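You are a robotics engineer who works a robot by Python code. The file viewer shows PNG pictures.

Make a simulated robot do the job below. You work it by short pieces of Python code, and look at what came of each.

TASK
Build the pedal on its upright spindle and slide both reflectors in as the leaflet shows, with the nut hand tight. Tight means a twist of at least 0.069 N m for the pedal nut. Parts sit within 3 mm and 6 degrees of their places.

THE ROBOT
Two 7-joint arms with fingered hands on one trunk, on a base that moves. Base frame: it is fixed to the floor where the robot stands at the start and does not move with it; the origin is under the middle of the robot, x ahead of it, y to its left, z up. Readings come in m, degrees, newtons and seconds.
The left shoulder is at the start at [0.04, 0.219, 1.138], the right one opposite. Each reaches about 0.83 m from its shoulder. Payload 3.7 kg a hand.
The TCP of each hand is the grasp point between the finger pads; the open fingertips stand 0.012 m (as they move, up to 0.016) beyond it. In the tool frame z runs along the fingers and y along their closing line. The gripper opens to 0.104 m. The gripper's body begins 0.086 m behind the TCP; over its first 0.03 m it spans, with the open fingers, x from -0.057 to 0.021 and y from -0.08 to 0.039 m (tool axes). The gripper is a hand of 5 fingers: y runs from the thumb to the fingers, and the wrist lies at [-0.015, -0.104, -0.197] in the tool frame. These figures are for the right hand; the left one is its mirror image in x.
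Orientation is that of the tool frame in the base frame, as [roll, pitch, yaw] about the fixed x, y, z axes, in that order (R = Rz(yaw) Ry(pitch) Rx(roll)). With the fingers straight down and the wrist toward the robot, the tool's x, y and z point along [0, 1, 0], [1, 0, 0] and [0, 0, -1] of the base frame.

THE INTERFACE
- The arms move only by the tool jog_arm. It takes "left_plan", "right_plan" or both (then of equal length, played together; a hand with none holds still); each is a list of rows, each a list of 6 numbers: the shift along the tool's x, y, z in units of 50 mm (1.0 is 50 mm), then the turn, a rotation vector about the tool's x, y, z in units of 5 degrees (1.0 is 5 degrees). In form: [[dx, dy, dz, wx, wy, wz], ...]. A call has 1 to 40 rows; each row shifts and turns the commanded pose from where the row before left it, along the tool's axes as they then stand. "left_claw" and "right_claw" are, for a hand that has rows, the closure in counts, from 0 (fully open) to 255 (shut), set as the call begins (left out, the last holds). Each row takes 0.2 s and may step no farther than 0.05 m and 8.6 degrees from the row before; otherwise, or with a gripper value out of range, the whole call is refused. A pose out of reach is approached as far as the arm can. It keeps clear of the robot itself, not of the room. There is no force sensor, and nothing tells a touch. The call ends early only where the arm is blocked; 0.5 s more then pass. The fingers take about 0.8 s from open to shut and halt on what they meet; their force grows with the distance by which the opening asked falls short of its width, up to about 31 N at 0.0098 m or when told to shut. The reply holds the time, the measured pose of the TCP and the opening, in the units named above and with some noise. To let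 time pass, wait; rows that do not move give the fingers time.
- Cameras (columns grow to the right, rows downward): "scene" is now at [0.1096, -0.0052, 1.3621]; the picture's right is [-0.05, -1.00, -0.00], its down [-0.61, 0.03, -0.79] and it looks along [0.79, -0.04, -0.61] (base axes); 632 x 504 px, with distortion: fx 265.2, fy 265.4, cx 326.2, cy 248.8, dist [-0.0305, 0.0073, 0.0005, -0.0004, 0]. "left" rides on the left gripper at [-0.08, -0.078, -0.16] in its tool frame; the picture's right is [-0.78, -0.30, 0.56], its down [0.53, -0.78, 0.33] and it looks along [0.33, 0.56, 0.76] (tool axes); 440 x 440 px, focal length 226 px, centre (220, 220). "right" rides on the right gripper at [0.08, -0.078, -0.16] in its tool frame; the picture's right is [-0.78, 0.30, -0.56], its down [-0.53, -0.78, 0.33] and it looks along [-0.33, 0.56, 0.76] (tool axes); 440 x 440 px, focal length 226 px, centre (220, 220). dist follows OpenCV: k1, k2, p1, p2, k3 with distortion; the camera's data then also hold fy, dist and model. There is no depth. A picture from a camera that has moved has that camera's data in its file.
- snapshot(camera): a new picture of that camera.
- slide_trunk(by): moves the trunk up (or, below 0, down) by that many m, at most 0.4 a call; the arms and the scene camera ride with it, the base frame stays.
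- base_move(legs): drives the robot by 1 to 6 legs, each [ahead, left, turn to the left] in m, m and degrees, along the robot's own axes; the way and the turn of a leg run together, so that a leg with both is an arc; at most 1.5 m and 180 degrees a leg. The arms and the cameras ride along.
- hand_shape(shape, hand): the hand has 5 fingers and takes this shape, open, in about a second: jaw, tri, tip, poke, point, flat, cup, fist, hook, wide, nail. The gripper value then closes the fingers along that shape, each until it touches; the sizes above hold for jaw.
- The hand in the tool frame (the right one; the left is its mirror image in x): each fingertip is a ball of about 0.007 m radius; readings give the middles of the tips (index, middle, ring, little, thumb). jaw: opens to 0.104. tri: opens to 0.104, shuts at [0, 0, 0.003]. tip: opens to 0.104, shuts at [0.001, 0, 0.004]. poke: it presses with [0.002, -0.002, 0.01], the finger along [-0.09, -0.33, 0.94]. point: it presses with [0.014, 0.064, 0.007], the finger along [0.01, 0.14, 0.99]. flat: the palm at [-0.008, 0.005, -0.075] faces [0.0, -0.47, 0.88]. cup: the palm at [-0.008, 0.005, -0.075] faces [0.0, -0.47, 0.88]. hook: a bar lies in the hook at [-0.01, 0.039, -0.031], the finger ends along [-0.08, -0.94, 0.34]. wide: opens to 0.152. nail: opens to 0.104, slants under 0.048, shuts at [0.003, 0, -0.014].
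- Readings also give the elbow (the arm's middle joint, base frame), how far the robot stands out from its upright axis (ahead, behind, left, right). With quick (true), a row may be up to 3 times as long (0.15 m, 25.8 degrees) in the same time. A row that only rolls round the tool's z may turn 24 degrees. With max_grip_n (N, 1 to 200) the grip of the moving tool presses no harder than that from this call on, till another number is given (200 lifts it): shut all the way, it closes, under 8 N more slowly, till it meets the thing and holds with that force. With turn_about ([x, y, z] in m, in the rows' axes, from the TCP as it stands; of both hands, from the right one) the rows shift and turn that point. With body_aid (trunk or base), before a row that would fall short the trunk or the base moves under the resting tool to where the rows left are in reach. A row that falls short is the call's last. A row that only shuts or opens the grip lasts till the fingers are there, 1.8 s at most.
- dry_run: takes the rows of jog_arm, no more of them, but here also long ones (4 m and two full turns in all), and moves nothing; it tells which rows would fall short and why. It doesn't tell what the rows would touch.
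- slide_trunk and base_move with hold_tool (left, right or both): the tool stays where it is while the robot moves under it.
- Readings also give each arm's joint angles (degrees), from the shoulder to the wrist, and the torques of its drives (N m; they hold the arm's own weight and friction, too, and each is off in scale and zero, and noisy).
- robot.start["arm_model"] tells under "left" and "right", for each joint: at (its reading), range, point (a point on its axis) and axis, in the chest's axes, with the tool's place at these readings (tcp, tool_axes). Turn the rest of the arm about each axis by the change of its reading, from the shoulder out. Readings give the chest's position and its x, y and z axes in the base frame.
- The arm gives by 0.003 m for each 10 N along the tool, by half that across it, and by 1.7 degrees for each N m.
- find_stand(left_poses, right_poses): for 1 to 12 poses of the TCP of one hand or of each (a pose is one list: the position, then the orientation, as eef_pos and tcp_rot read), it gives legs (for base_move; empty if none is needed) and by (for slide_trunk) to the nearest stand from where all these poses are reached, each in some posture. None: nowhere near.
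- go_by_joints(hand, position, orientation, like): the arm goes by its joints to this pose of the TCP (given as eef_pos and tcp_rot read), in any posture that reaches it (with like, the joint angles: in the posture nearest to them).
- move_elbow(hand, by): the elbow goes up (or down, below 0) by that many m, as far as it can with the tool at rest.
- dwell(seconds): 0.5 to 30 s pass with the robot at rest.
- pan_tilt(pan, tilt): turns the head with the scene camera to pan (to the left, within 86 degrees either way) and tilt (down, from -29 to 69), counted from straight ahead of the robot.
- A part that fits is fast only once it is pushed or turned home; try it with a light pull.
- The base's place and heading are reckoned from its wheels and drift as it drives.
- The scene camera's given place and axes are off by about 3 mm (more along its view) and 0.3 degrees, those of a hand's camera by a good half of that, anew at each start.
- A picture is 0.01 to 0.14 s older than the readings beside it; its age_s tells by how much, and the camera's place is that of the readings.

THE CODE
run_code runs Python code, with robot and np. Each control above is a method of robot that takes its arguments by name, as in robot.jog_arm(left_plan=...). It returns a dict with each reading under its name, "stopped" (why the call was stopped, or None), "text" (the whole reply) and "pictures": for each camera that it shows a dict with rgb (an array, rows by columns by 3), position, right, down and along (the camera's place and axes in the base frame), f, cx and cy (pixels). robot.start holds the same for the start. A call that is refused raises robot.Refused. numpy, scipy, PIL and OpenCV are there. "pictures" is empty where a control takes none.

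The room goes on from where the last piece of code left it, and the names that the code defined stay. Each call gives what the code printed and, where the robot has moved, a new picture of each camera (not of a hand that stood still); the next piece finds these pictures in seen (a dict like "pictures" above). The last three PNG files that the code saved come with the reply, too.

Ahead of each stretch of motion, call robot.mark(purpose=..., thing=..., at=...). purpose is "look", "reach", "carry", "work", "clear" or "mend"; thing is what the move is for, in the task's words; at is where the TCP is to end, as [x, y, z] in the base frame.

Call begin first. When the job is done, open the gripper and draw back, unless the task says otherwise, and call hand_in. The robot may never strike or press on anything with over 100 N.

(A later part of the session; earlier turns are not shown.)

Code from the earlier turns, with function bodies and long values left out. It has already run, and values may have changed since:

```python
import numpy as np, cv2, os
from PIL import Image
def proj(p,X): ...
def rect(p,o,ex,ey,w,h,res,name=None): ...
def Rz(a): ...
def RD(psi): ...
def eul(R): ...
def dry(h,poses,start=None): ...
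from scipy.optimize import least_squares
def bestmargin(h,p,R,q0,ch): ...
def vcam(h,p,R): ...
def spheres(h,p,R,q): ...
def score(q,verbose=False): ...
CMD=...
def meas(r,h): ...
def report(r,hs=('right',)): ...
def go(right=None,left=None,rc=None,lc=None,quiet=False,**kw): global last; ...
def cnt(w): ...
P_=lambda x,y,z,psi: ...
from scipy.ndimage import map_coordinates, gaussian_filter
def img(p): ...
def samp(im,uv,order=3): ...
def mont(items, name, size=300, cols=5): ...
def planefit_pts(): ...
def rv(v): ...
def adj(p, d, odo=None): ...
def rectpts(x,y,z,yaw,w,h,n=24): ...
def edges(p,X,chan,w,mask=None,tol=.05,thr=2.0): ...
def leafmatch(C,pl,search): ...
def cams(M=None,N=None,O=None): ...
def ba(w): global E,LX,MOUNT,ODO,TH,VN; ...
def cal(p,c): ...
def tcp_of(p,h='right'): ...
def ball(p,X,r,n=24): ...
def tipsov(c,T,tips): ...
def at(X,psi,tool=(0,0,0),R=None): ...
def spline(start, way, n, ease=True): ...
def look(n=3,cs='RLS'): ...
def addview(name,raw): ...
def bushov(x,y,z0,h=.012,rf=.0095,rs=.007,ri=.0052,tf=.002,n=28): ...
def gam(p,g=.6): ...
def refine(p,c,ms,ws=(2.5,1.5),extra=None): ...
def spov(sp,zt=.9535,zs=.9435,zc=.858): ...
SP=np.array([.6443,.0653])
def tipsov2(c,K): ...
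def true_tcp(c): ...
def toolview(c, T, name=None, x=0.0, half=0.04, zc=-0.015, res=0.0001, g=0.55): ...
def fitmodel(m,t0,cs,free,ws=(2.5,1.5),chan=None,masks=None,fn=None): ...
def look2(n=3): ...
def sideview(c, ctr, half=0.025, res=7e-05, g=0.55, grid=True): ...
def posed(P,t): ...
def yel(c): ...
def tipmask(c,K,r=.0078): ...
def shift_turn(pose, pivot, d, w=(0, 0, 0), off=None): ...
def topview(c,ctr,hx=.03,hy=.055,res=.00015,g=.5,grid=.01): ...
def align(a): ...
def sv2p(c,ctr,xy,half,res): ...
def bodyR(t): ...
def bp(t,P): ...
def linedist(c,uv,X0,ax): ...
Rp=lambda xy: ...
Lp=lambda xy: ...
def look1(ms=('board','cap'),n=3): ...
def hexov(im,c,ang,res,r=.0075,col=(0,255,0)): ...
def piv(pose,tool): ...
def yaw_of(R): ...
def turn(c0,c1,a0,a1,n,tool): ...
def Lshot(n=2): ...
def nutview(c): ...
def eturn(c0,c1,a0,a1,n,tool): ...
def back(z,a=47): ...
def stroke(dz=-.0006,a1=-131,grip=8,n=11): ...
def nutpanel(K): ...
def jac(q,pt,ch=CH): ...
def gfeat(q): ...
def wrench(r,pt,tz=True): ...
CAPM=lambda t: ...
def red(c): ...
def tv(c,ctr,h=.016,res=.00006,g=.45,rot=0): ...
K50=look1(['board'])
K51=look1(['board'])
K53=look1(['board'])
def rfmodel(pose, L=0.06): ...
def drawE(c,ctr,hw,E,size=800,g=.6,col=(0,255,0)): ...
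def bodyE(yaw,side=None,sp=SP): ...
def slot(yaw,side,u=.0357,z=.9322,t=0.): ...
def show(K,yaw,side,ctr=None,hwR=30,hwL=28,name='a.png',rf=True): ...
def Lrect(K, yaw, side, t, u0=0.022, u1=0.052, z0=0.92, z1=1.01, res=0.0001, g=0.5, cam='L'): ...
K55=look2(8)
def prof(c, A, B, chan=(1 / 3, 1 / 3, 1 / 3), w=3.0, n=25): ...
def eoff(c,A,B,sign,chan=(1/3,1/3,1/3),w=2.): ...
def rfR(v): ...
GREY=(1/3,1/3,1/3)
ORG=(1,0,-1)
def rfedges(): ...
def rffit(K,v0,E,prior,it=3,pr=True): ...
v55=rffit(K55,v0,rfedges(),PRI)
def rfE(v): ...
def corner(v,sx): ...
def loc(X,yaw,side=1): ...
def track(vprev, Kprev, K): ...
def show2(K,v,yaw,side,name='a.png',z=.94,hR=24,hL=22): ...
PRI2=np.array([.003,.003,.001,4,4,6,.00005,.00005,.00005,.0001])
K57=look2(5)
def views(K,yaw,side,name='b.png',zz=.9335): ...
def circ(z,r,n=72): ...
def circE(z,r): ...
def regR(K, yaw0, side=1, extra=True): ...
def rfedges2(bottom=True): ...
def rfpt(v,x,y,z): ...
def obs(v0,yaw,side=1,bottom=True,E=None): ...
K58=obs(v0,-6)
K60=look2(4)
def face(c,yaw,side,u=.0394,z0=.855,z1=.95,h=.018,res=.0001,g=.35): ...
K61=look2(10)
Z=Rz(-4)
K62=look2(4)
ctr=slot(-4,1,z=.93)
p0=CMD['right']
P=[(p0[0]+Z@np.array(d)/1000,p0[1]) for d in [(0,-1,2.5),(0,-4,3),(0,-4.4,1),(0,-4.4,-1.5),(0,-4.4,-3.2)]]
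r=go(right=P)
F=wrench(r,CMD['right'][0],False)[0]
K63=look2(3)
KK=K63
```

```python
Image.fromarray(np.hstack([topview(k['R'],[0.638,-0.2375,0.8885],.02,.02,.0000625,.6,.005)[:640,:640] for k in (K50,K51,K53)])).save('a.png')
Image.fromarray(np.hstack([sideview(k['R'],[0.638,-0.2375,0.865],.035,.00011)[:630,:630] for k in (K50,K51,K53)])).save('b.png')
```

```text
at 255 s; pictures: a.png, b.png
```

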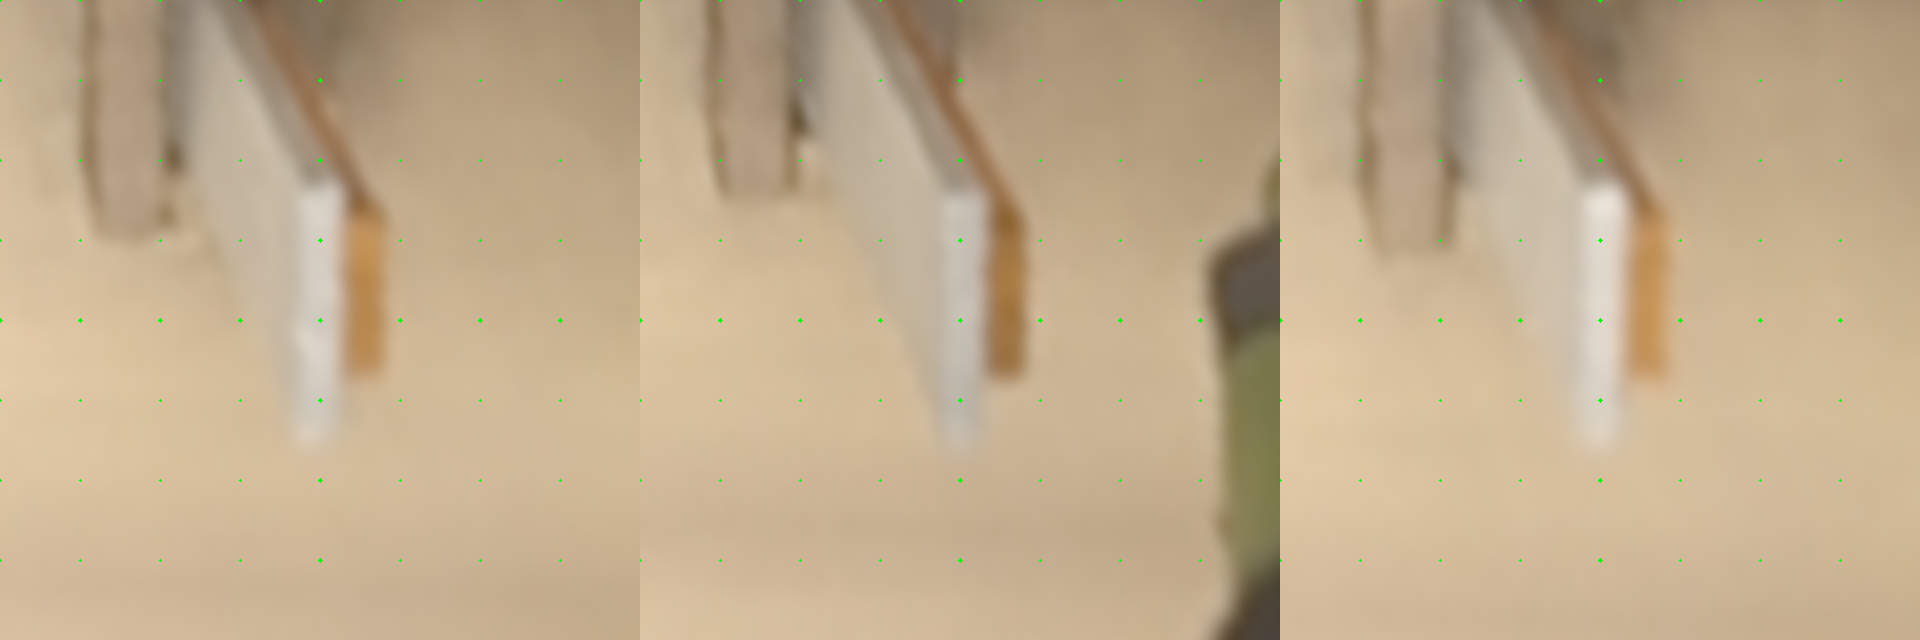

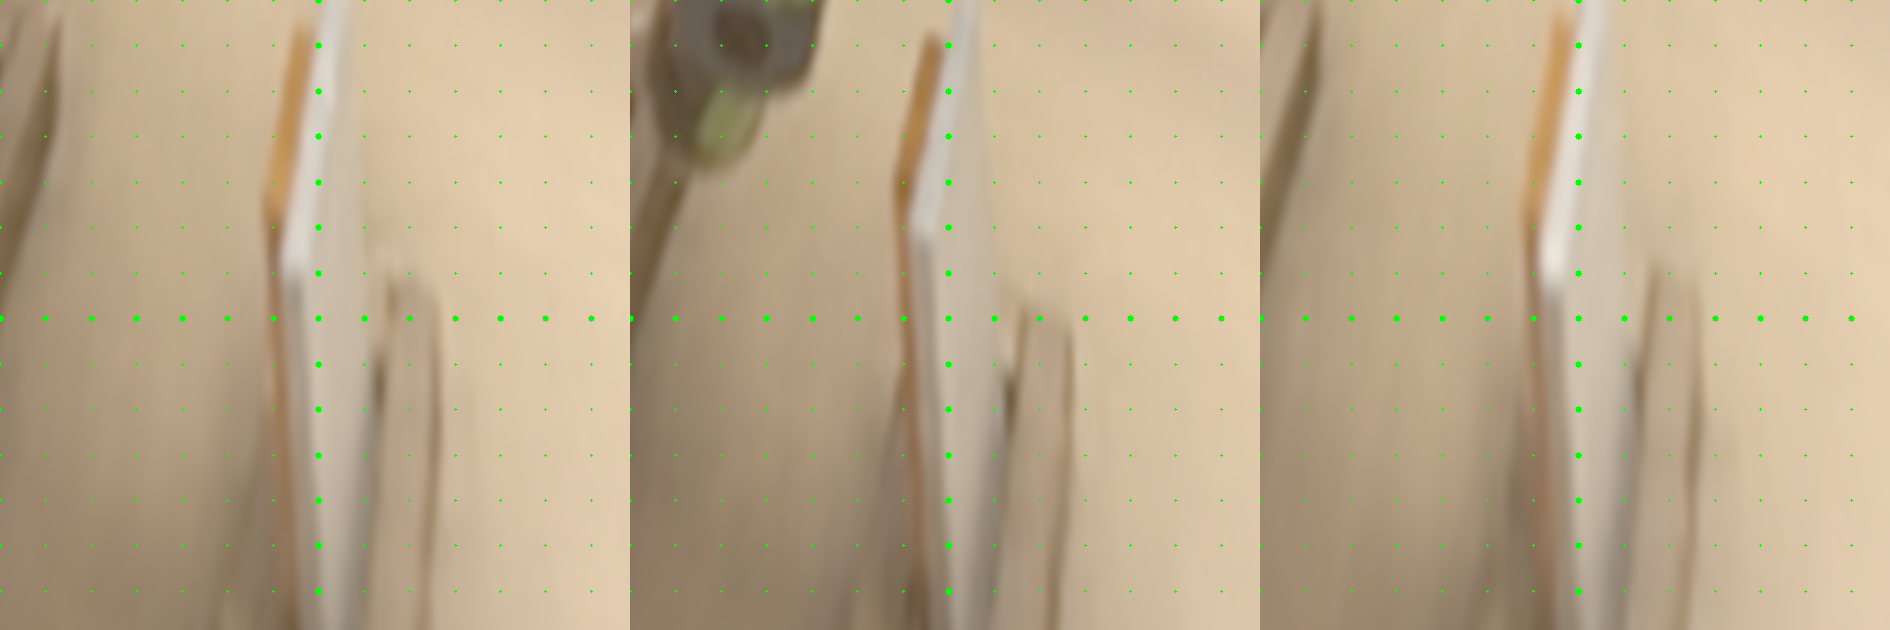

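```python
robot.mark(purpose='reach',thing='right reflector',at=[0.638,-0.239,0.882])
p0=CMD['right']
g1=(np.array([.6396,-.2396,.8808]),RD(-92.5))
a1=(p0[0]+np.array([0,0,.042]),RD(-97))
P1=spline(p0,[a1],3)
way=[(np.array([.644,.06,.995]),RD(-96)),(np.array([.642,-.08,.985]),RD(-94)),(np.array([.640,-.215,.935]),RD(-92.5)),(g1[0]+[0,0,.022],g1[1]),g1]
P2=spline(P1[-1],way,15)
print(np.array([p[0] for p in P2]));print(dry('right',P1+P2))
```

```text
[[ 0.64515  0.09967  0.98735]
 [ 0.64463  0.08383  0.99196]
 [ 0.64405  0.06232  0.99497]
 [ 0.64353  0.03447  0.99451]
 [ 0.64304  0.00064  0.99271]
 [ 0.64256 -0.03702  0.98964]
 [ 0.64207 -0.07538  0.98556]
 [ 0.6415  -0.11432  0.97851]
 [ 0.64092 -0.15409  0.96625]
 [ 0.6404  -0.18883  0.95117]
 [ 0.64001 -0.21412  0.93568]
 [ 0.63971 -0.23265  0.91808]
 [ 0.6396  -0.2396   0.90139]
 [ 0.6396  -0.2396   0.88909]
 [ 0.6396  -0.2396   0.8808 ]]
every row is in reach
right fingertips at the last pose, as now bent (base frame): [[0.641, -0.241, 0.877], [0.63, -0.234, 0.929], [0.614, -0.23, 0.936], [0.603, -0.229, 0.943], [0.638, -0.23, 0.877]]
at 257 s; pictures: scene
```

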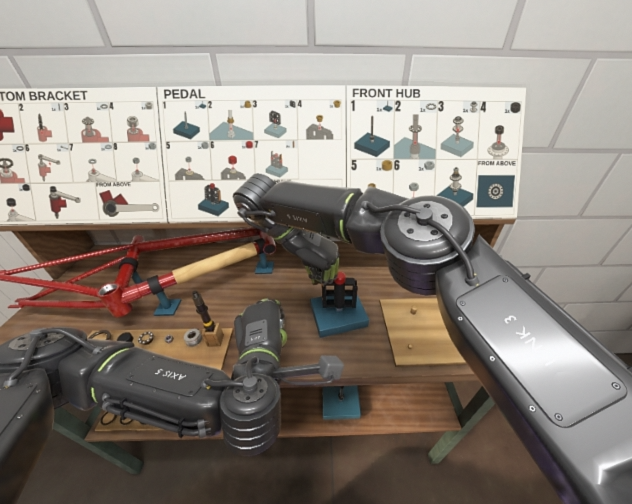

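```python
r=go(right=P1,quiet=True)
r=go(right=P2,rc=cnt(.02))
K64=look1(['board']);c=K64['R'];ov=tipsov2(c,K64)
pc=proj(c,np.array([0.638,-0.239,0.875]))
mont([(gam(c,.6),pc,45,ov,'R'),(gam(c,.6),pc,45,None,'R')],'a.png',800,2)
L=Lshot(4)
Image.fromarray(np.hstack([topview(c,[0.638,-0.2375,0.8885],.025,.025,.0000625,.5,.005)[:800,:800],drawE(L,[SP[0],SP[1],.915],55,bodyE(-3),800,.45)])).save('b.png')
print(K64['tips'])
```

```text
right t 264.3 pos [ 0.638  -0.237   0.8831] err mm [-1.6  2.6  2.3] rot err [-0.1  0.  -0.2] w 0.0163 q [107.4, 39.0, -127.9, 86.6, -100.2, 91.6, -42.2] tau [16.98, -1.66, 4.62, 0.33, -0.5, 0.55, 0.01]
tcp [ 0.63778 -0.23831  0.88239] minus cmd mm [-1.8  1.3  1.6] rot [ 0.03 -0.04 -0.16]
refine R [-0.17 -0.13  0.01] [-0.01  0.01  0.04] 35
true tcp [ 0.63797 -0.23836  0.88233] [-1.6  1.2  1.5]
refine L [ 0.28  0.45 -0.11] [-0.03  0.02  0.01] 24
[[0.0006, 0.016, 0.0028], [0.0, -0.018, 0.0028]]
at 264 s; pictures: scene, right, a.png, b.png
```

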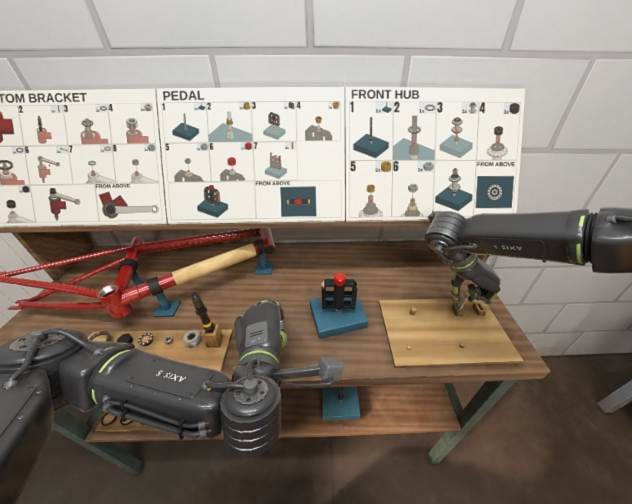

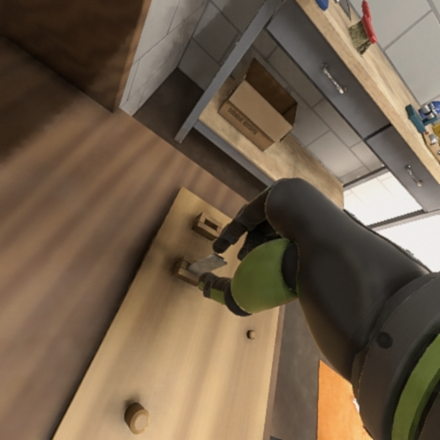

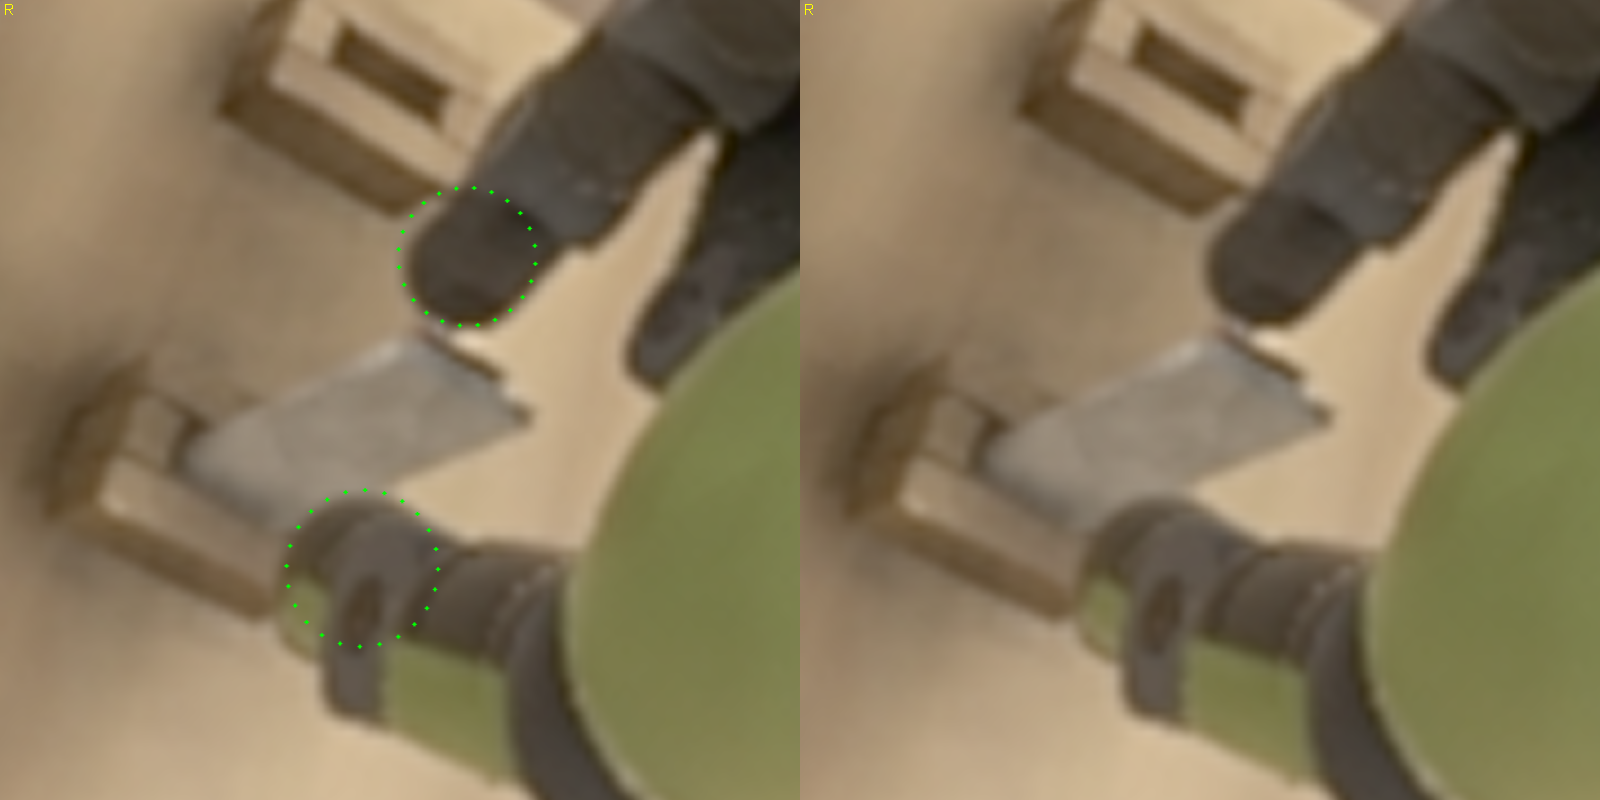

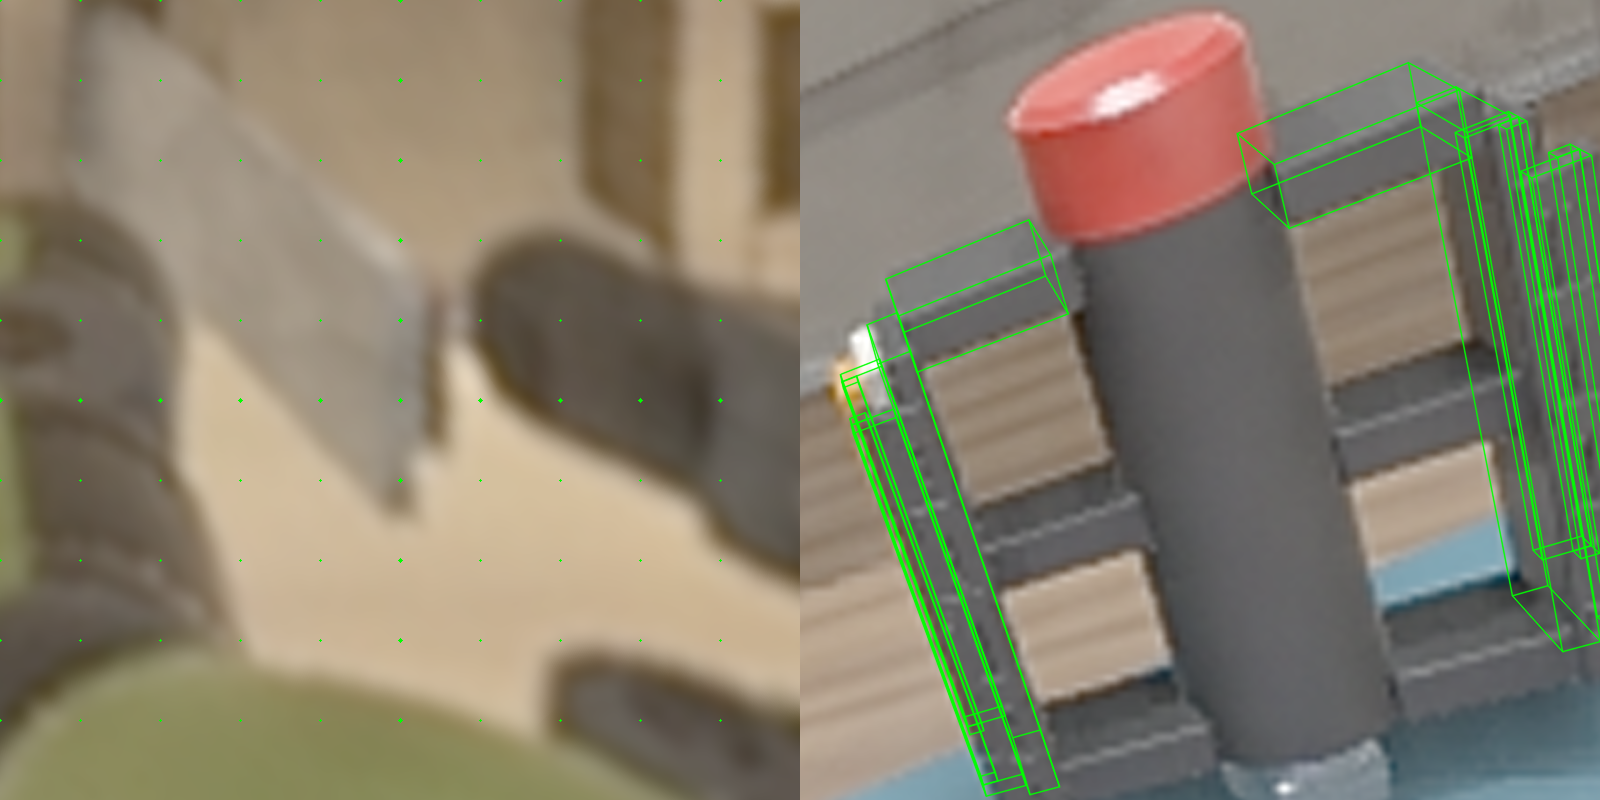

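```python
p0=CMD['right']
r=go(right=[(p0[0]+np.array([.0003,-.001,0]),p0[1])]*3,rc=255,max_grip_n=12)
r=robot.dwell(seconds=.5);report(r,['right']);print(r['right_fingertips'][0],r['right_fingertips'][4])
K65=look1(['board']);c=K65['R']
Image.fromarray(np.hstack([drawE(c,[0.638,-0.239,0.875],45,[],800,.6),topview(c,[0.638,-0.2375,0.8885],.025,.025,.0000625,.5,.005)[:800,:800]])).save('b.png')
RFB1=np.array([0,-.0015,.0535])
Rh=rv(Rz(-3)@np.radians([0,-5,0]))@RD(-95.5)
hov=at(slot(-3,-1,.0379,.9475),0,RFB1,R=Rh)
p0=CMD['right']
way=[(p0[0]+[0,0,.024],p0[1]),(p0[0]+[0,.02,.06],p0[1]),(np.array([.639,-.09,.995]),rv(np.radians([0,-3,0]))@RD(-94.5)),(hov[0]+[0,-.012,.007],Rh),hov]
P=spline(p0,way,15);print(np.array([p[0] for p in P]))
tips=r['right_fingertips'];gap=tips[0][1]-tips[4][1]
if gap>.0135:
    robot.mark(purpose='carry',thing='right reflector',at=[float(x) for x in hov[0].round(3)])
    r=go(right=P);print(r['right_fingertips'][0],r['right_fingertips'][4])
    K66=look2(6);K=K66;K['R2']=regR(K,-3)
    ctr=slot(-3,-1,z=.965)
    Image.fromarray(np.hstack([drawE(K['R2'],ctr,42,bodyE(-3),900,.42),drawE(K['L'],ctr,42,bodyE(-3),900,.42)])).save('a.png')
```

```text
right t 265.4 pos [ 0.639  -0.2391  0.883 ] err mm [-0.9  1.5  2.2] rot err [-0.1  0.  -0.2] w 0.0 q [107.4, 39.2, -128.0, 86.6, -100.3, 91.5, -42.3] tau [15.93, -1.82, 4.34, 0.25, -0.63, 0.45, 0.0]
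right t 265.9 pos [ 0.6391 -0.2392  0.8829] err mm [-0.8  1.4  2.1] rot err [-0.1  0.  -0.2] w 0.0004 q [107.4, 39.2, -128.0, 86.6, -100.3, 91.5, -42.3] tau [16.83, -1.61, 4.66, 0.34, -0.56, 0.49, -0.05]
[0.0014, 0.0056, 0.004] [-0.0003, -0.0096, 0.0032]
tcp [ 0.63788 -0.23907  0.88124] minus cmd mm [-2.   1.5  0.4] rot [ 0.02  0.04 -0.21]
refine R [ 0.31 -0.6  -0.06] [0.02 0.03 0.03] 35
true tcp [ 0.63792 -0.2397   0.88172] [-2.   0.9  0.9]
[[ 0.6399  -0.2406   0.88805]
 [ 0.6399  -0.2406   0.89901]
 [ 0.6399  -0.23875  0.91396]
 [ 0.6399  -0.22778  0.93261]
 [ 0.63988 -0.21175  0.94843]
 [ 0.63975 -0.18714  0.96329]
 [ 0.63953 -0.15546  0.97692]
 [ 0.63925 -0.12108  0.98794]
 [ 0.63899 -0.0889   0.99519]
 [ 0.63867 -0.05691  1.00011]
 [ 0.63833 -0.02597  1.00391]
 [ 0.63809 -0.00175  1.00613]
 [ 0.63802  0.01331  1.00679]
 [ 0.63802  0.02121  1.00358]
 [ 0.63802  0.0252   0.99979]]
right t 269.8 pos [0.6396 0.0264 0.9998] err mm [1.6 1.2 0. ] rot err [-0.12  0.01 -0.  ] w 0.0004 q [113.6, 4.5, -115.7, 73.1, -79.4, 108.1, -24.2] tau [17.54, 1.96, 3.59, -0.34, -0.51, 0.55, -0.05]
[0.0014, 0.0056, 0.004] [-0.0003, -0.0096, 0.0032]
tcp [0.63891 0.0257  0.99949] minus cmd mm [ 0.9  0.5 -0.3] rot [-0.02  0.01  0.16]
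refine R [-0.51 -0.46  0.38] [ 0.04 -0.03  0.02] 41
refine L [0.33 0.29 0.13] [-0.02  0.02  0.01] 27
true tcp [0.63956 0.02513 0.99909] [ 1.5 -0.1 -0.7]
R shift mm [0.74 1.   2.31] 76 dz 0.0003131231094157805
at 270 s; pictures: scene, right, b.png, a.png
```

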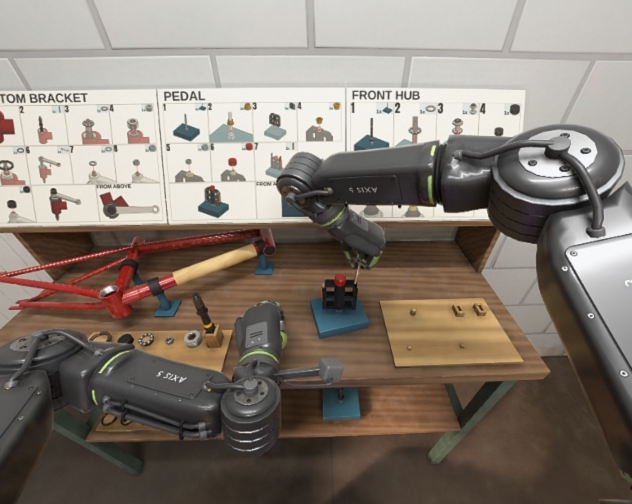

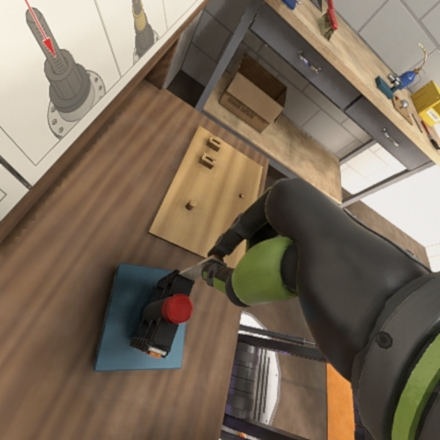

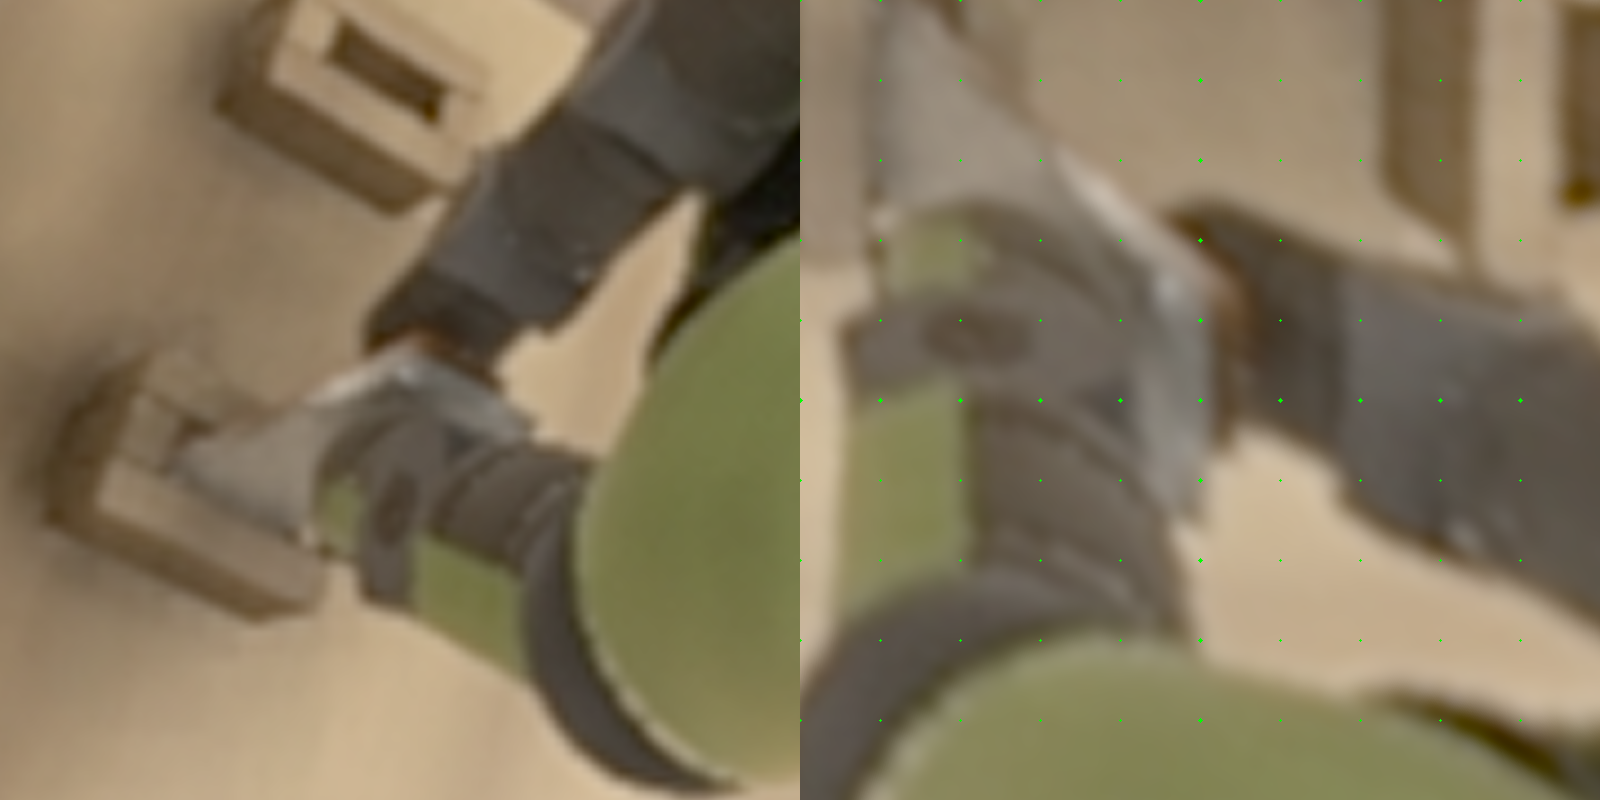

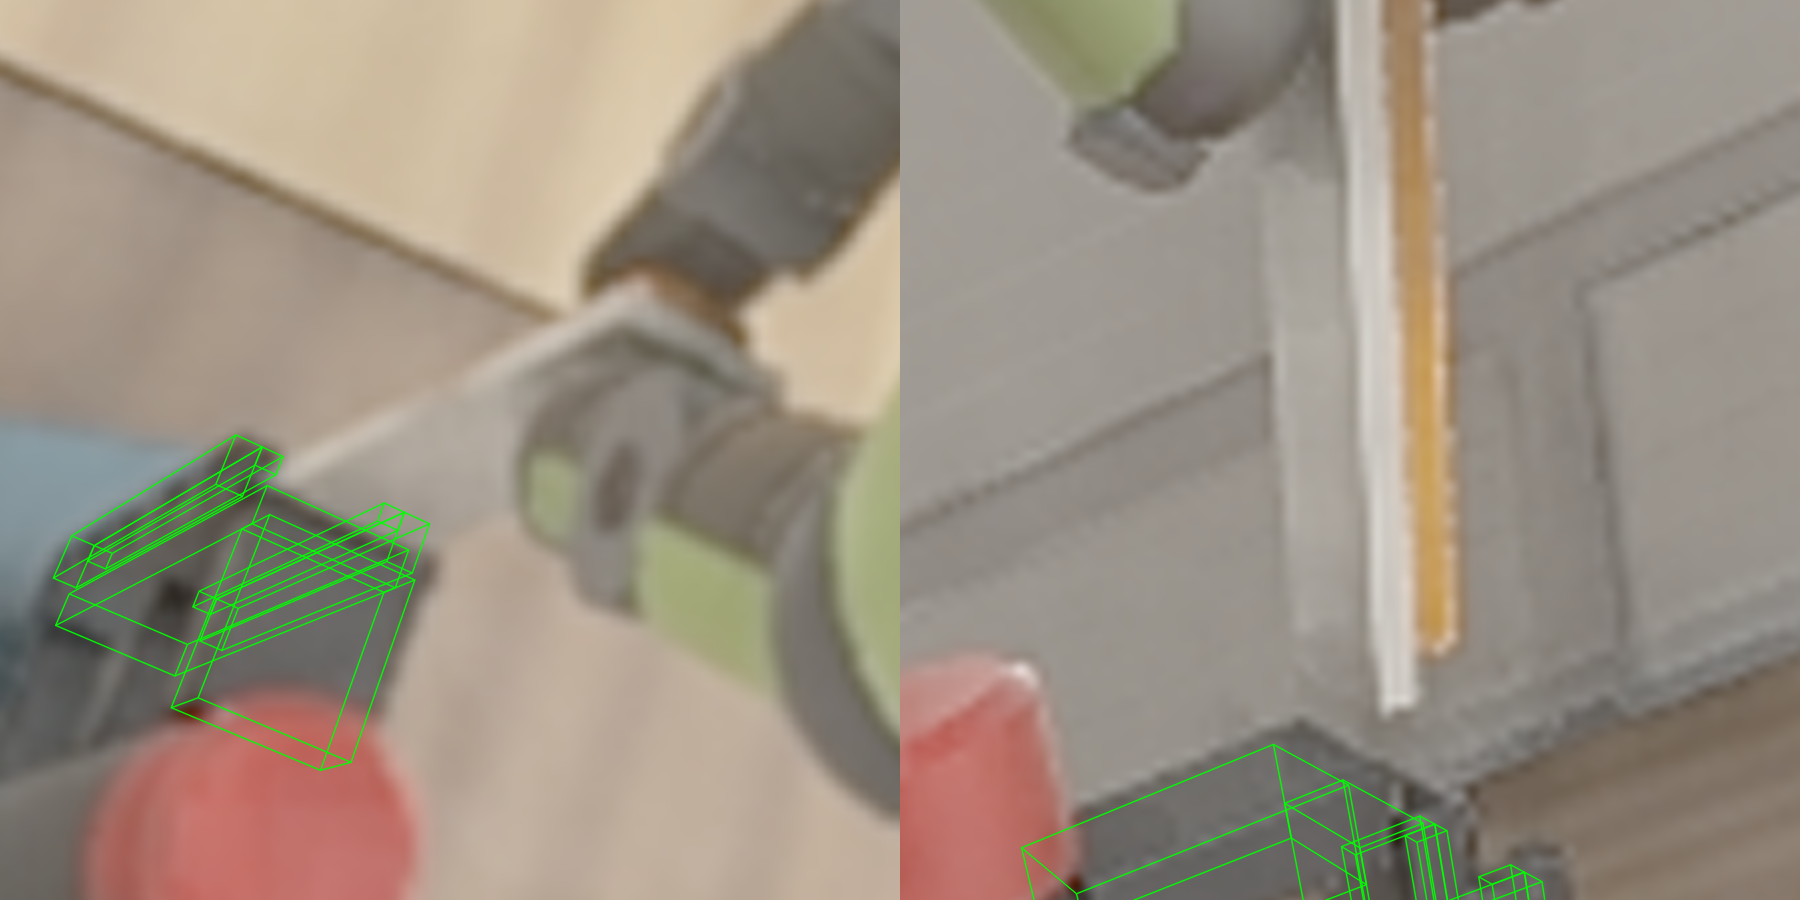

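```python
ctr=[SP[0],SP[1],.925]
E=bodyE(-3)+circE(.9437,.0125)+circE(.9607,.011)
Image.fromarray(np.vstack([np.hstack([drawE(K['L'],ctr,58,E,950,.45),drawE(K['L'],ctr,58,[],950,.45)]),np.hstack([drawE(K['R2'],ctr,62,E,950,.4),drawE(K['R2'],ctr,62,[],950,.4)])])).save('a.png')
print(K['L']['position'],K55['L']['position'],K['Lraw']['position'],K55['Lraw']['position'])
```

```text
[0.41603 0.10686 1.02129] [0.417   0.10721 1.02037] [0.4142 0.1061 1.0226] [0.4155 0.1065 1.0218]
at 270 s; pictures: a.png
```

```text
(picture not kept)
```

```python
LREF=K55['L']
def regL(K):
    a=LREF;b=K['L'];pc=proj(a,np.array([SP[0],SP[1],.95]));x0,y0=int(pc[0])-19,int(pc[1])-19
    def ch(p): return gaussian_filter((p['f32'][...,0]-p['f32'][...,1]),.7)
    A=ch(a);B=ch(b);yy,xx=np.mgrid[y0:y0+38,x0:x0+38].astype(float);ref=np.clip(A[y0:y0+38,x0:x0+38],15,None)
    def f(d): return (np.clip(map_coordinates(B,[yy+d[1],xx+d[0]],order=3),15,None)*d[2]-ref).ravel()
    d=least_squares(f,[0,0,1.],loss='soft_l1',f_scale=3).x
    q=dict(b)
    for k in ('position','right','down','along'): q[k]=a[k]
    q['cx']=a['cx']+d[0];q['cy']=a['cy']+d[1];print('L px shift',d.round(2));return q
K['L2']=regL(K)
def Lplane(c,yaw,t,y0=-.05,y1=.05,z0=.92,z1=.97,res=.0001,g=.5):
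    Z=Rz(yaw);O=slot(yaw,1,y1,z1,t);im=rect(gam(c,g),O,Z@np.array([0,-1.,0]),np.array([0,0,-1.]),y1-y0+1e-7,z1-z0+1e-7,res).copy()
    for u in np.arange(np.ceil(y0/.002)*.002,y1,.002):
        for z in np.arange(np.ceil(z0/.005)*.005,z1,.005):
            k=abs(abs(u)-.034)<1e-5 or abs(u)<1e-5
            cv2.circle(im,(int(round((y1-u)/res)),int(round((z1-z)/res))),2 if k else 1,(255,0,255) if abs(z-.94)<1e-5 else (0,255,0),-1)
    return im
Image.fromarray(np.vstack([Lplane(c_,-3.5,-.009,res=.000055,z0=.92,z1=.96) for c_ in (K55['L'],K['L2'])])).save('a.png')
Image.fromarray(np.hstack([tv(K['R2'],slot(-3,1,0,.9437),h=.045,res=.00009,g=.38,rot=-3)[:1000],tv(K['R2'],slot(-3,-1,.0357,.9465),h=.0225,res=.000045,g=.45,rot=-3)[:1000,:990]])).save('b.png')
```

```text
L px shift [0.   0.   0.94]
at 270 s; pictures: a.png, b.png
```

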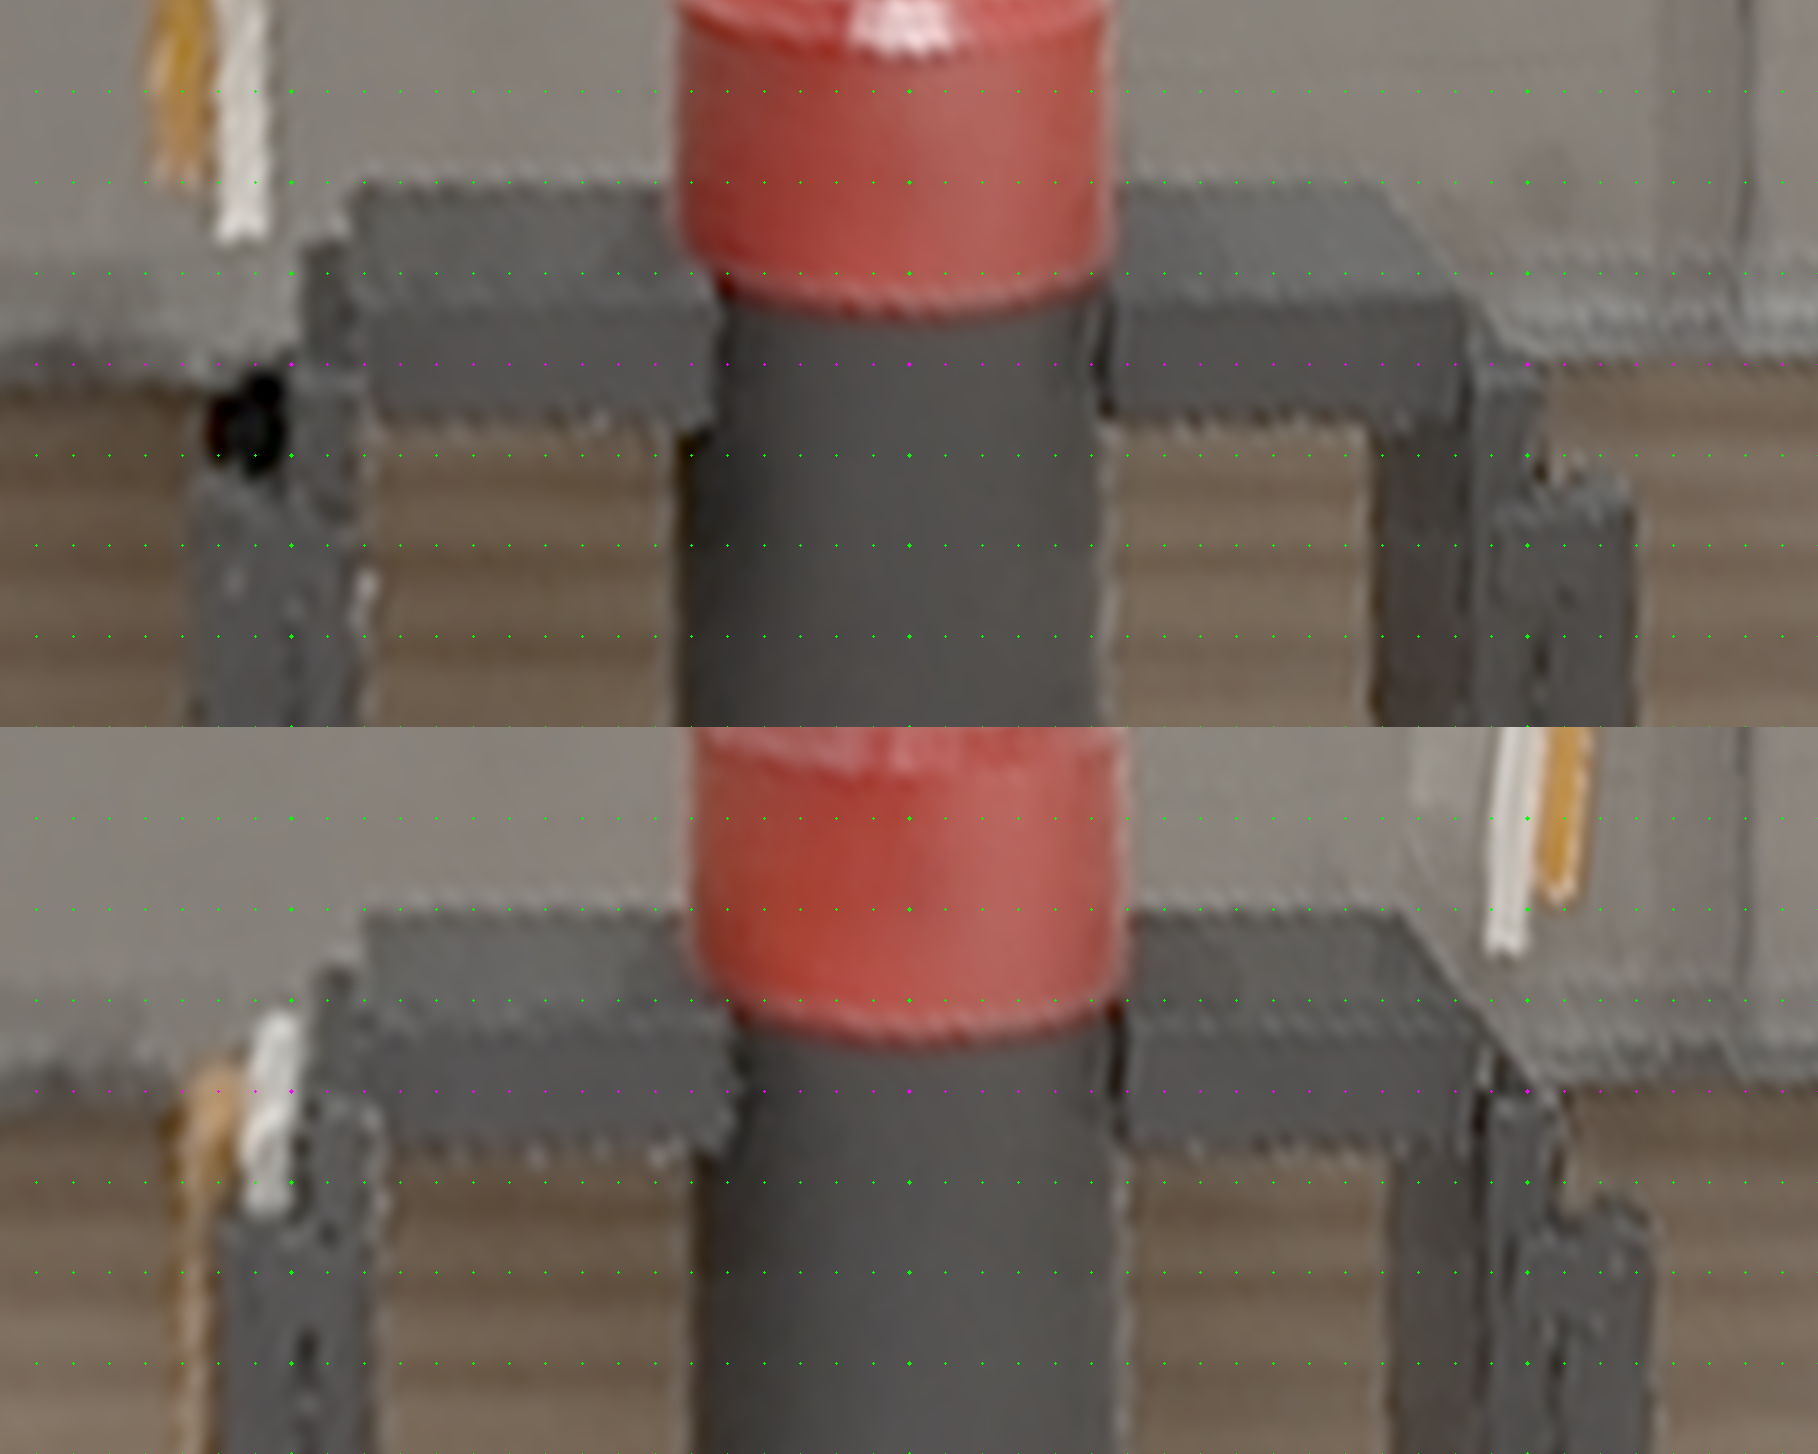

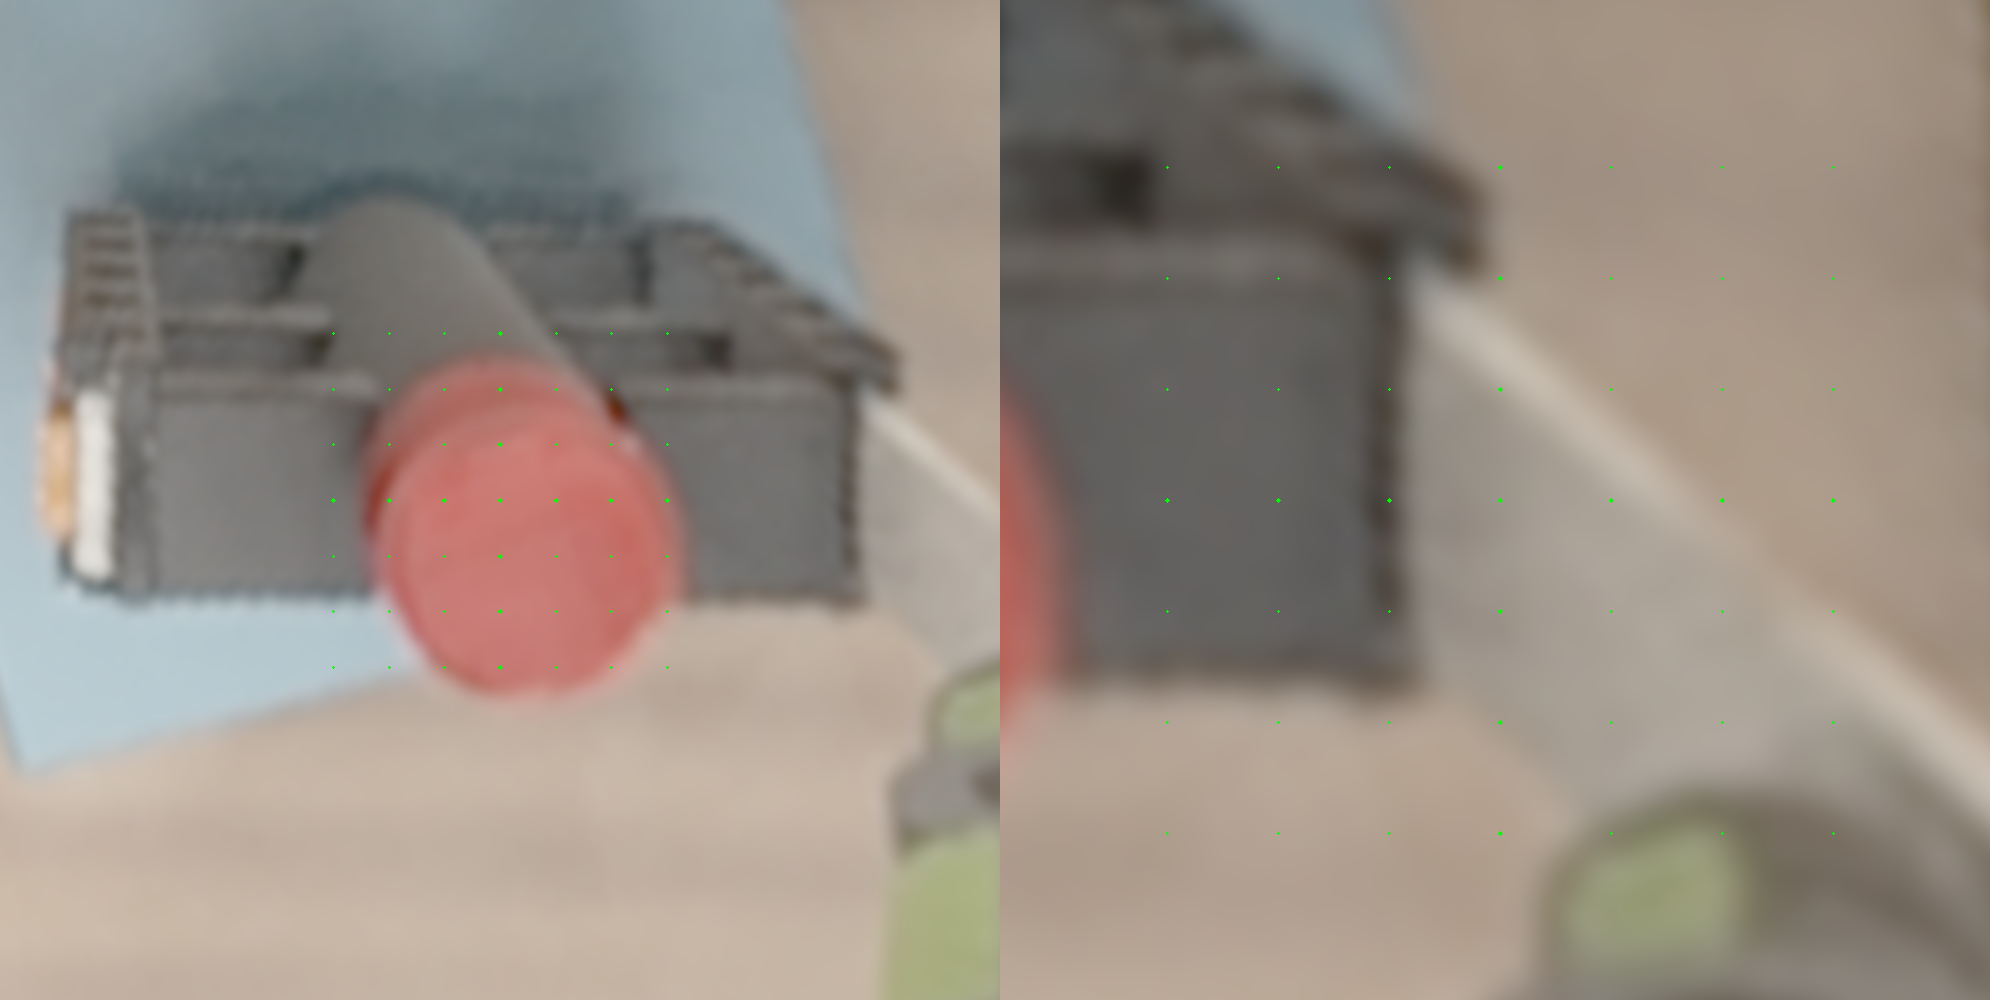

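```python
def regL(K):
    a=LREF;b=K['L'];pc=proj(a,np.array([SP[0],SP[1],.95]));x0,y0=int(pc[0])-19,int(pc[1])-19
    def ch(p): return gaussian_filter((p['f32'][...,0]-p['f32'][...,1]).astype(float),.7)
    A=ch(a);B=ch(b);yy,xx=np.mgrid[y0:y0+38,x0:x0+38].astype(float);sq=lambda x:np.tanh((x-30)/18);ref=sq(A[y0:y0+38,x0:x0+38])
    def f(d): return (sq(map_coordinates(B,[yy+d[1],xx+d[0]],order=3))-ref).ravel()
    d=least_squares(f,[0.1,0.1],loss='soft_l1',f_scale=.1,diff_step=1e-3).x
    q=dict(b)
    for k in ('position','right','down','along'): q[k]=a[k]
    q['cx']=a['cx']+d[0];q['cy']=a['cy']+d[1];print('L px shift',d.round(2));return q
K['L2']=regL(K)
BLU=(0,0,1);GW=(-1,0,1)
def edges1(zl=((.003,.015),(.015,.028),(.028,.04)),bottom=True):
    E=[]
    for z0,z1 in zl:
        zm=(z0+z1)/2
        E+=[('L',(1,0,z0),(1,0,z1),GREY,(1,1,zm)),('L',(1,1,z0),(1,1,z1),BLU,(1,0,zm)),('L',(2,2,z0),(2,2,z1),ORG,(2,1,zm))]
    E+=[('L',(-1,0,.012),(-1,0,.035),GREY,(1,0,.02))]
    E+=[('R',(-1,1,.006),(-1,1,.022),GREY,(1,0,.014)),('R',(-1,1,.035),(-1,1,.046),GREY,(1,0,.04)),('R',(-1,1,.051),(-1,1,.058),GREY,(1,0,.055)),('R',(1,0,.006),(1,0,.022),GW,(-1,0,.014))]
    E+=[('R',(-.006,1,'T'),(0.,1,'T'),BLU,(-.003,0,.05))]
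    if bottom: E+=[('L',(1,0,0.),(1,1,0.),GREY,(1,0,.01)),('R',(-.006,0,0.),(0.,0,0.),GREY,(0.,0,.02)),('R',(0.,0,0.),(.006,0,0.),GREY,(0.,0,.02))]
    E+=[('L',(2,1,'LT'),(2,2,'LT'),ORG,(2,1,.04))]
    return E
def rffit1(K,v0,E,prior,it=5,pr=True,w0=2.5):
    v=np.array(v0,float)
    for i in range(it):
        obs=[]
        for cam,a,b,ch,inner in E:
            c=K[cam];A,B=rfpt(v,*a),rfpt(v,*b);s,vv,nn,m=prof(c,A,B)
            sign=np.sign((proj(c,rfpt(v,*inner))-m)@nn)
            q,nn,gr,off=eoff(c,A,B,sign,ch,w0 if i<2 else 1.2);obs.append((c,a,b,q,nn,gr))
        def f(v):
            e=np.array([((proj(c,rfpt(v,*a))+proj(c,rfpt(v,*b)))/2-q)@nn/.2 for c,a,b,q,nn,gr in obs])
            return np.r_[np.sign(e)*np.sqrt(4*np.log1p(e*e/4)),(v-v0)/prior]
        s=least_squares(f,v,x_scale=prior);v=s.x
    sd=np.sqrt(np.diag(np.linalg.inv(s.jac.T@s.jac)))
    if pr: print('res',(s.fun[:len(obs)]*.2).round(2),'\ngrad',np.round([o[5] for o in obs]),'\nv',v.round(5),'\nsd',sd.round(5)[:6])
    return v
v0=np.r_[slot(-3.3,-1,.0325,.9485,.001),-5,5,178,v55[6:]]
v66=rffit1({'R':K['R2'],'L':K['L2']},v0,edges1(),PRI2)
print('corners',loc(corner(v66,1),-3.3,-1),loc(corner(v66,-1),-3.3,-1),'pinch',loc(rfpt(v66,0.,0,.0497),-3.3,-1),'tcp',loc(K['T'][0],-3.3,-1))
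Image.fromarray(np.hstack([drawE(K['R2'],slot(-3,-1,z=.975),32,rfE(v66),900,.5),drawE(K['L2'],slot(-3,-1,z=.975),42,rfE(v66),900,.6)])).save('a.png')
Image.fromarray(Lplane(K['L2'],-3.3,-.009,res=.000055,z0=.92,z1=.96)).save('b.png')
```

```text
L px shift [ 0.92 -0.23]
res [ 0.18  0.18 -0.15  0.18 -0.01 -0.19  0.05 -0.19 -0.41  0.28 -0.11  0.05
  0.1  -0.15 -0.28  0.36  0.18  0.19 -0.15] 
grad [68. 70. 40. 55. 66. 38. 58. 65. 24. 25. 25. 29. 29.  7. 25. 64. 33. 32.
  9.] 
v [  0.64414   0.03273   0.94787  -3.91511   4.2693  178.52723   0.0025
   0.00369   0.00506   0.05978] 
sd [0.00022 0.0001  0.00015 0.1916  0.35564 0.58631]
corners [ -6.26  32.76 947.27] [  9.69  32.29 948.46] pinch [ -1.91  34.79 997.4 ] tcp [ -2.42  40.37 999.09]
at 270 s; pictures: a.png, b.png
```

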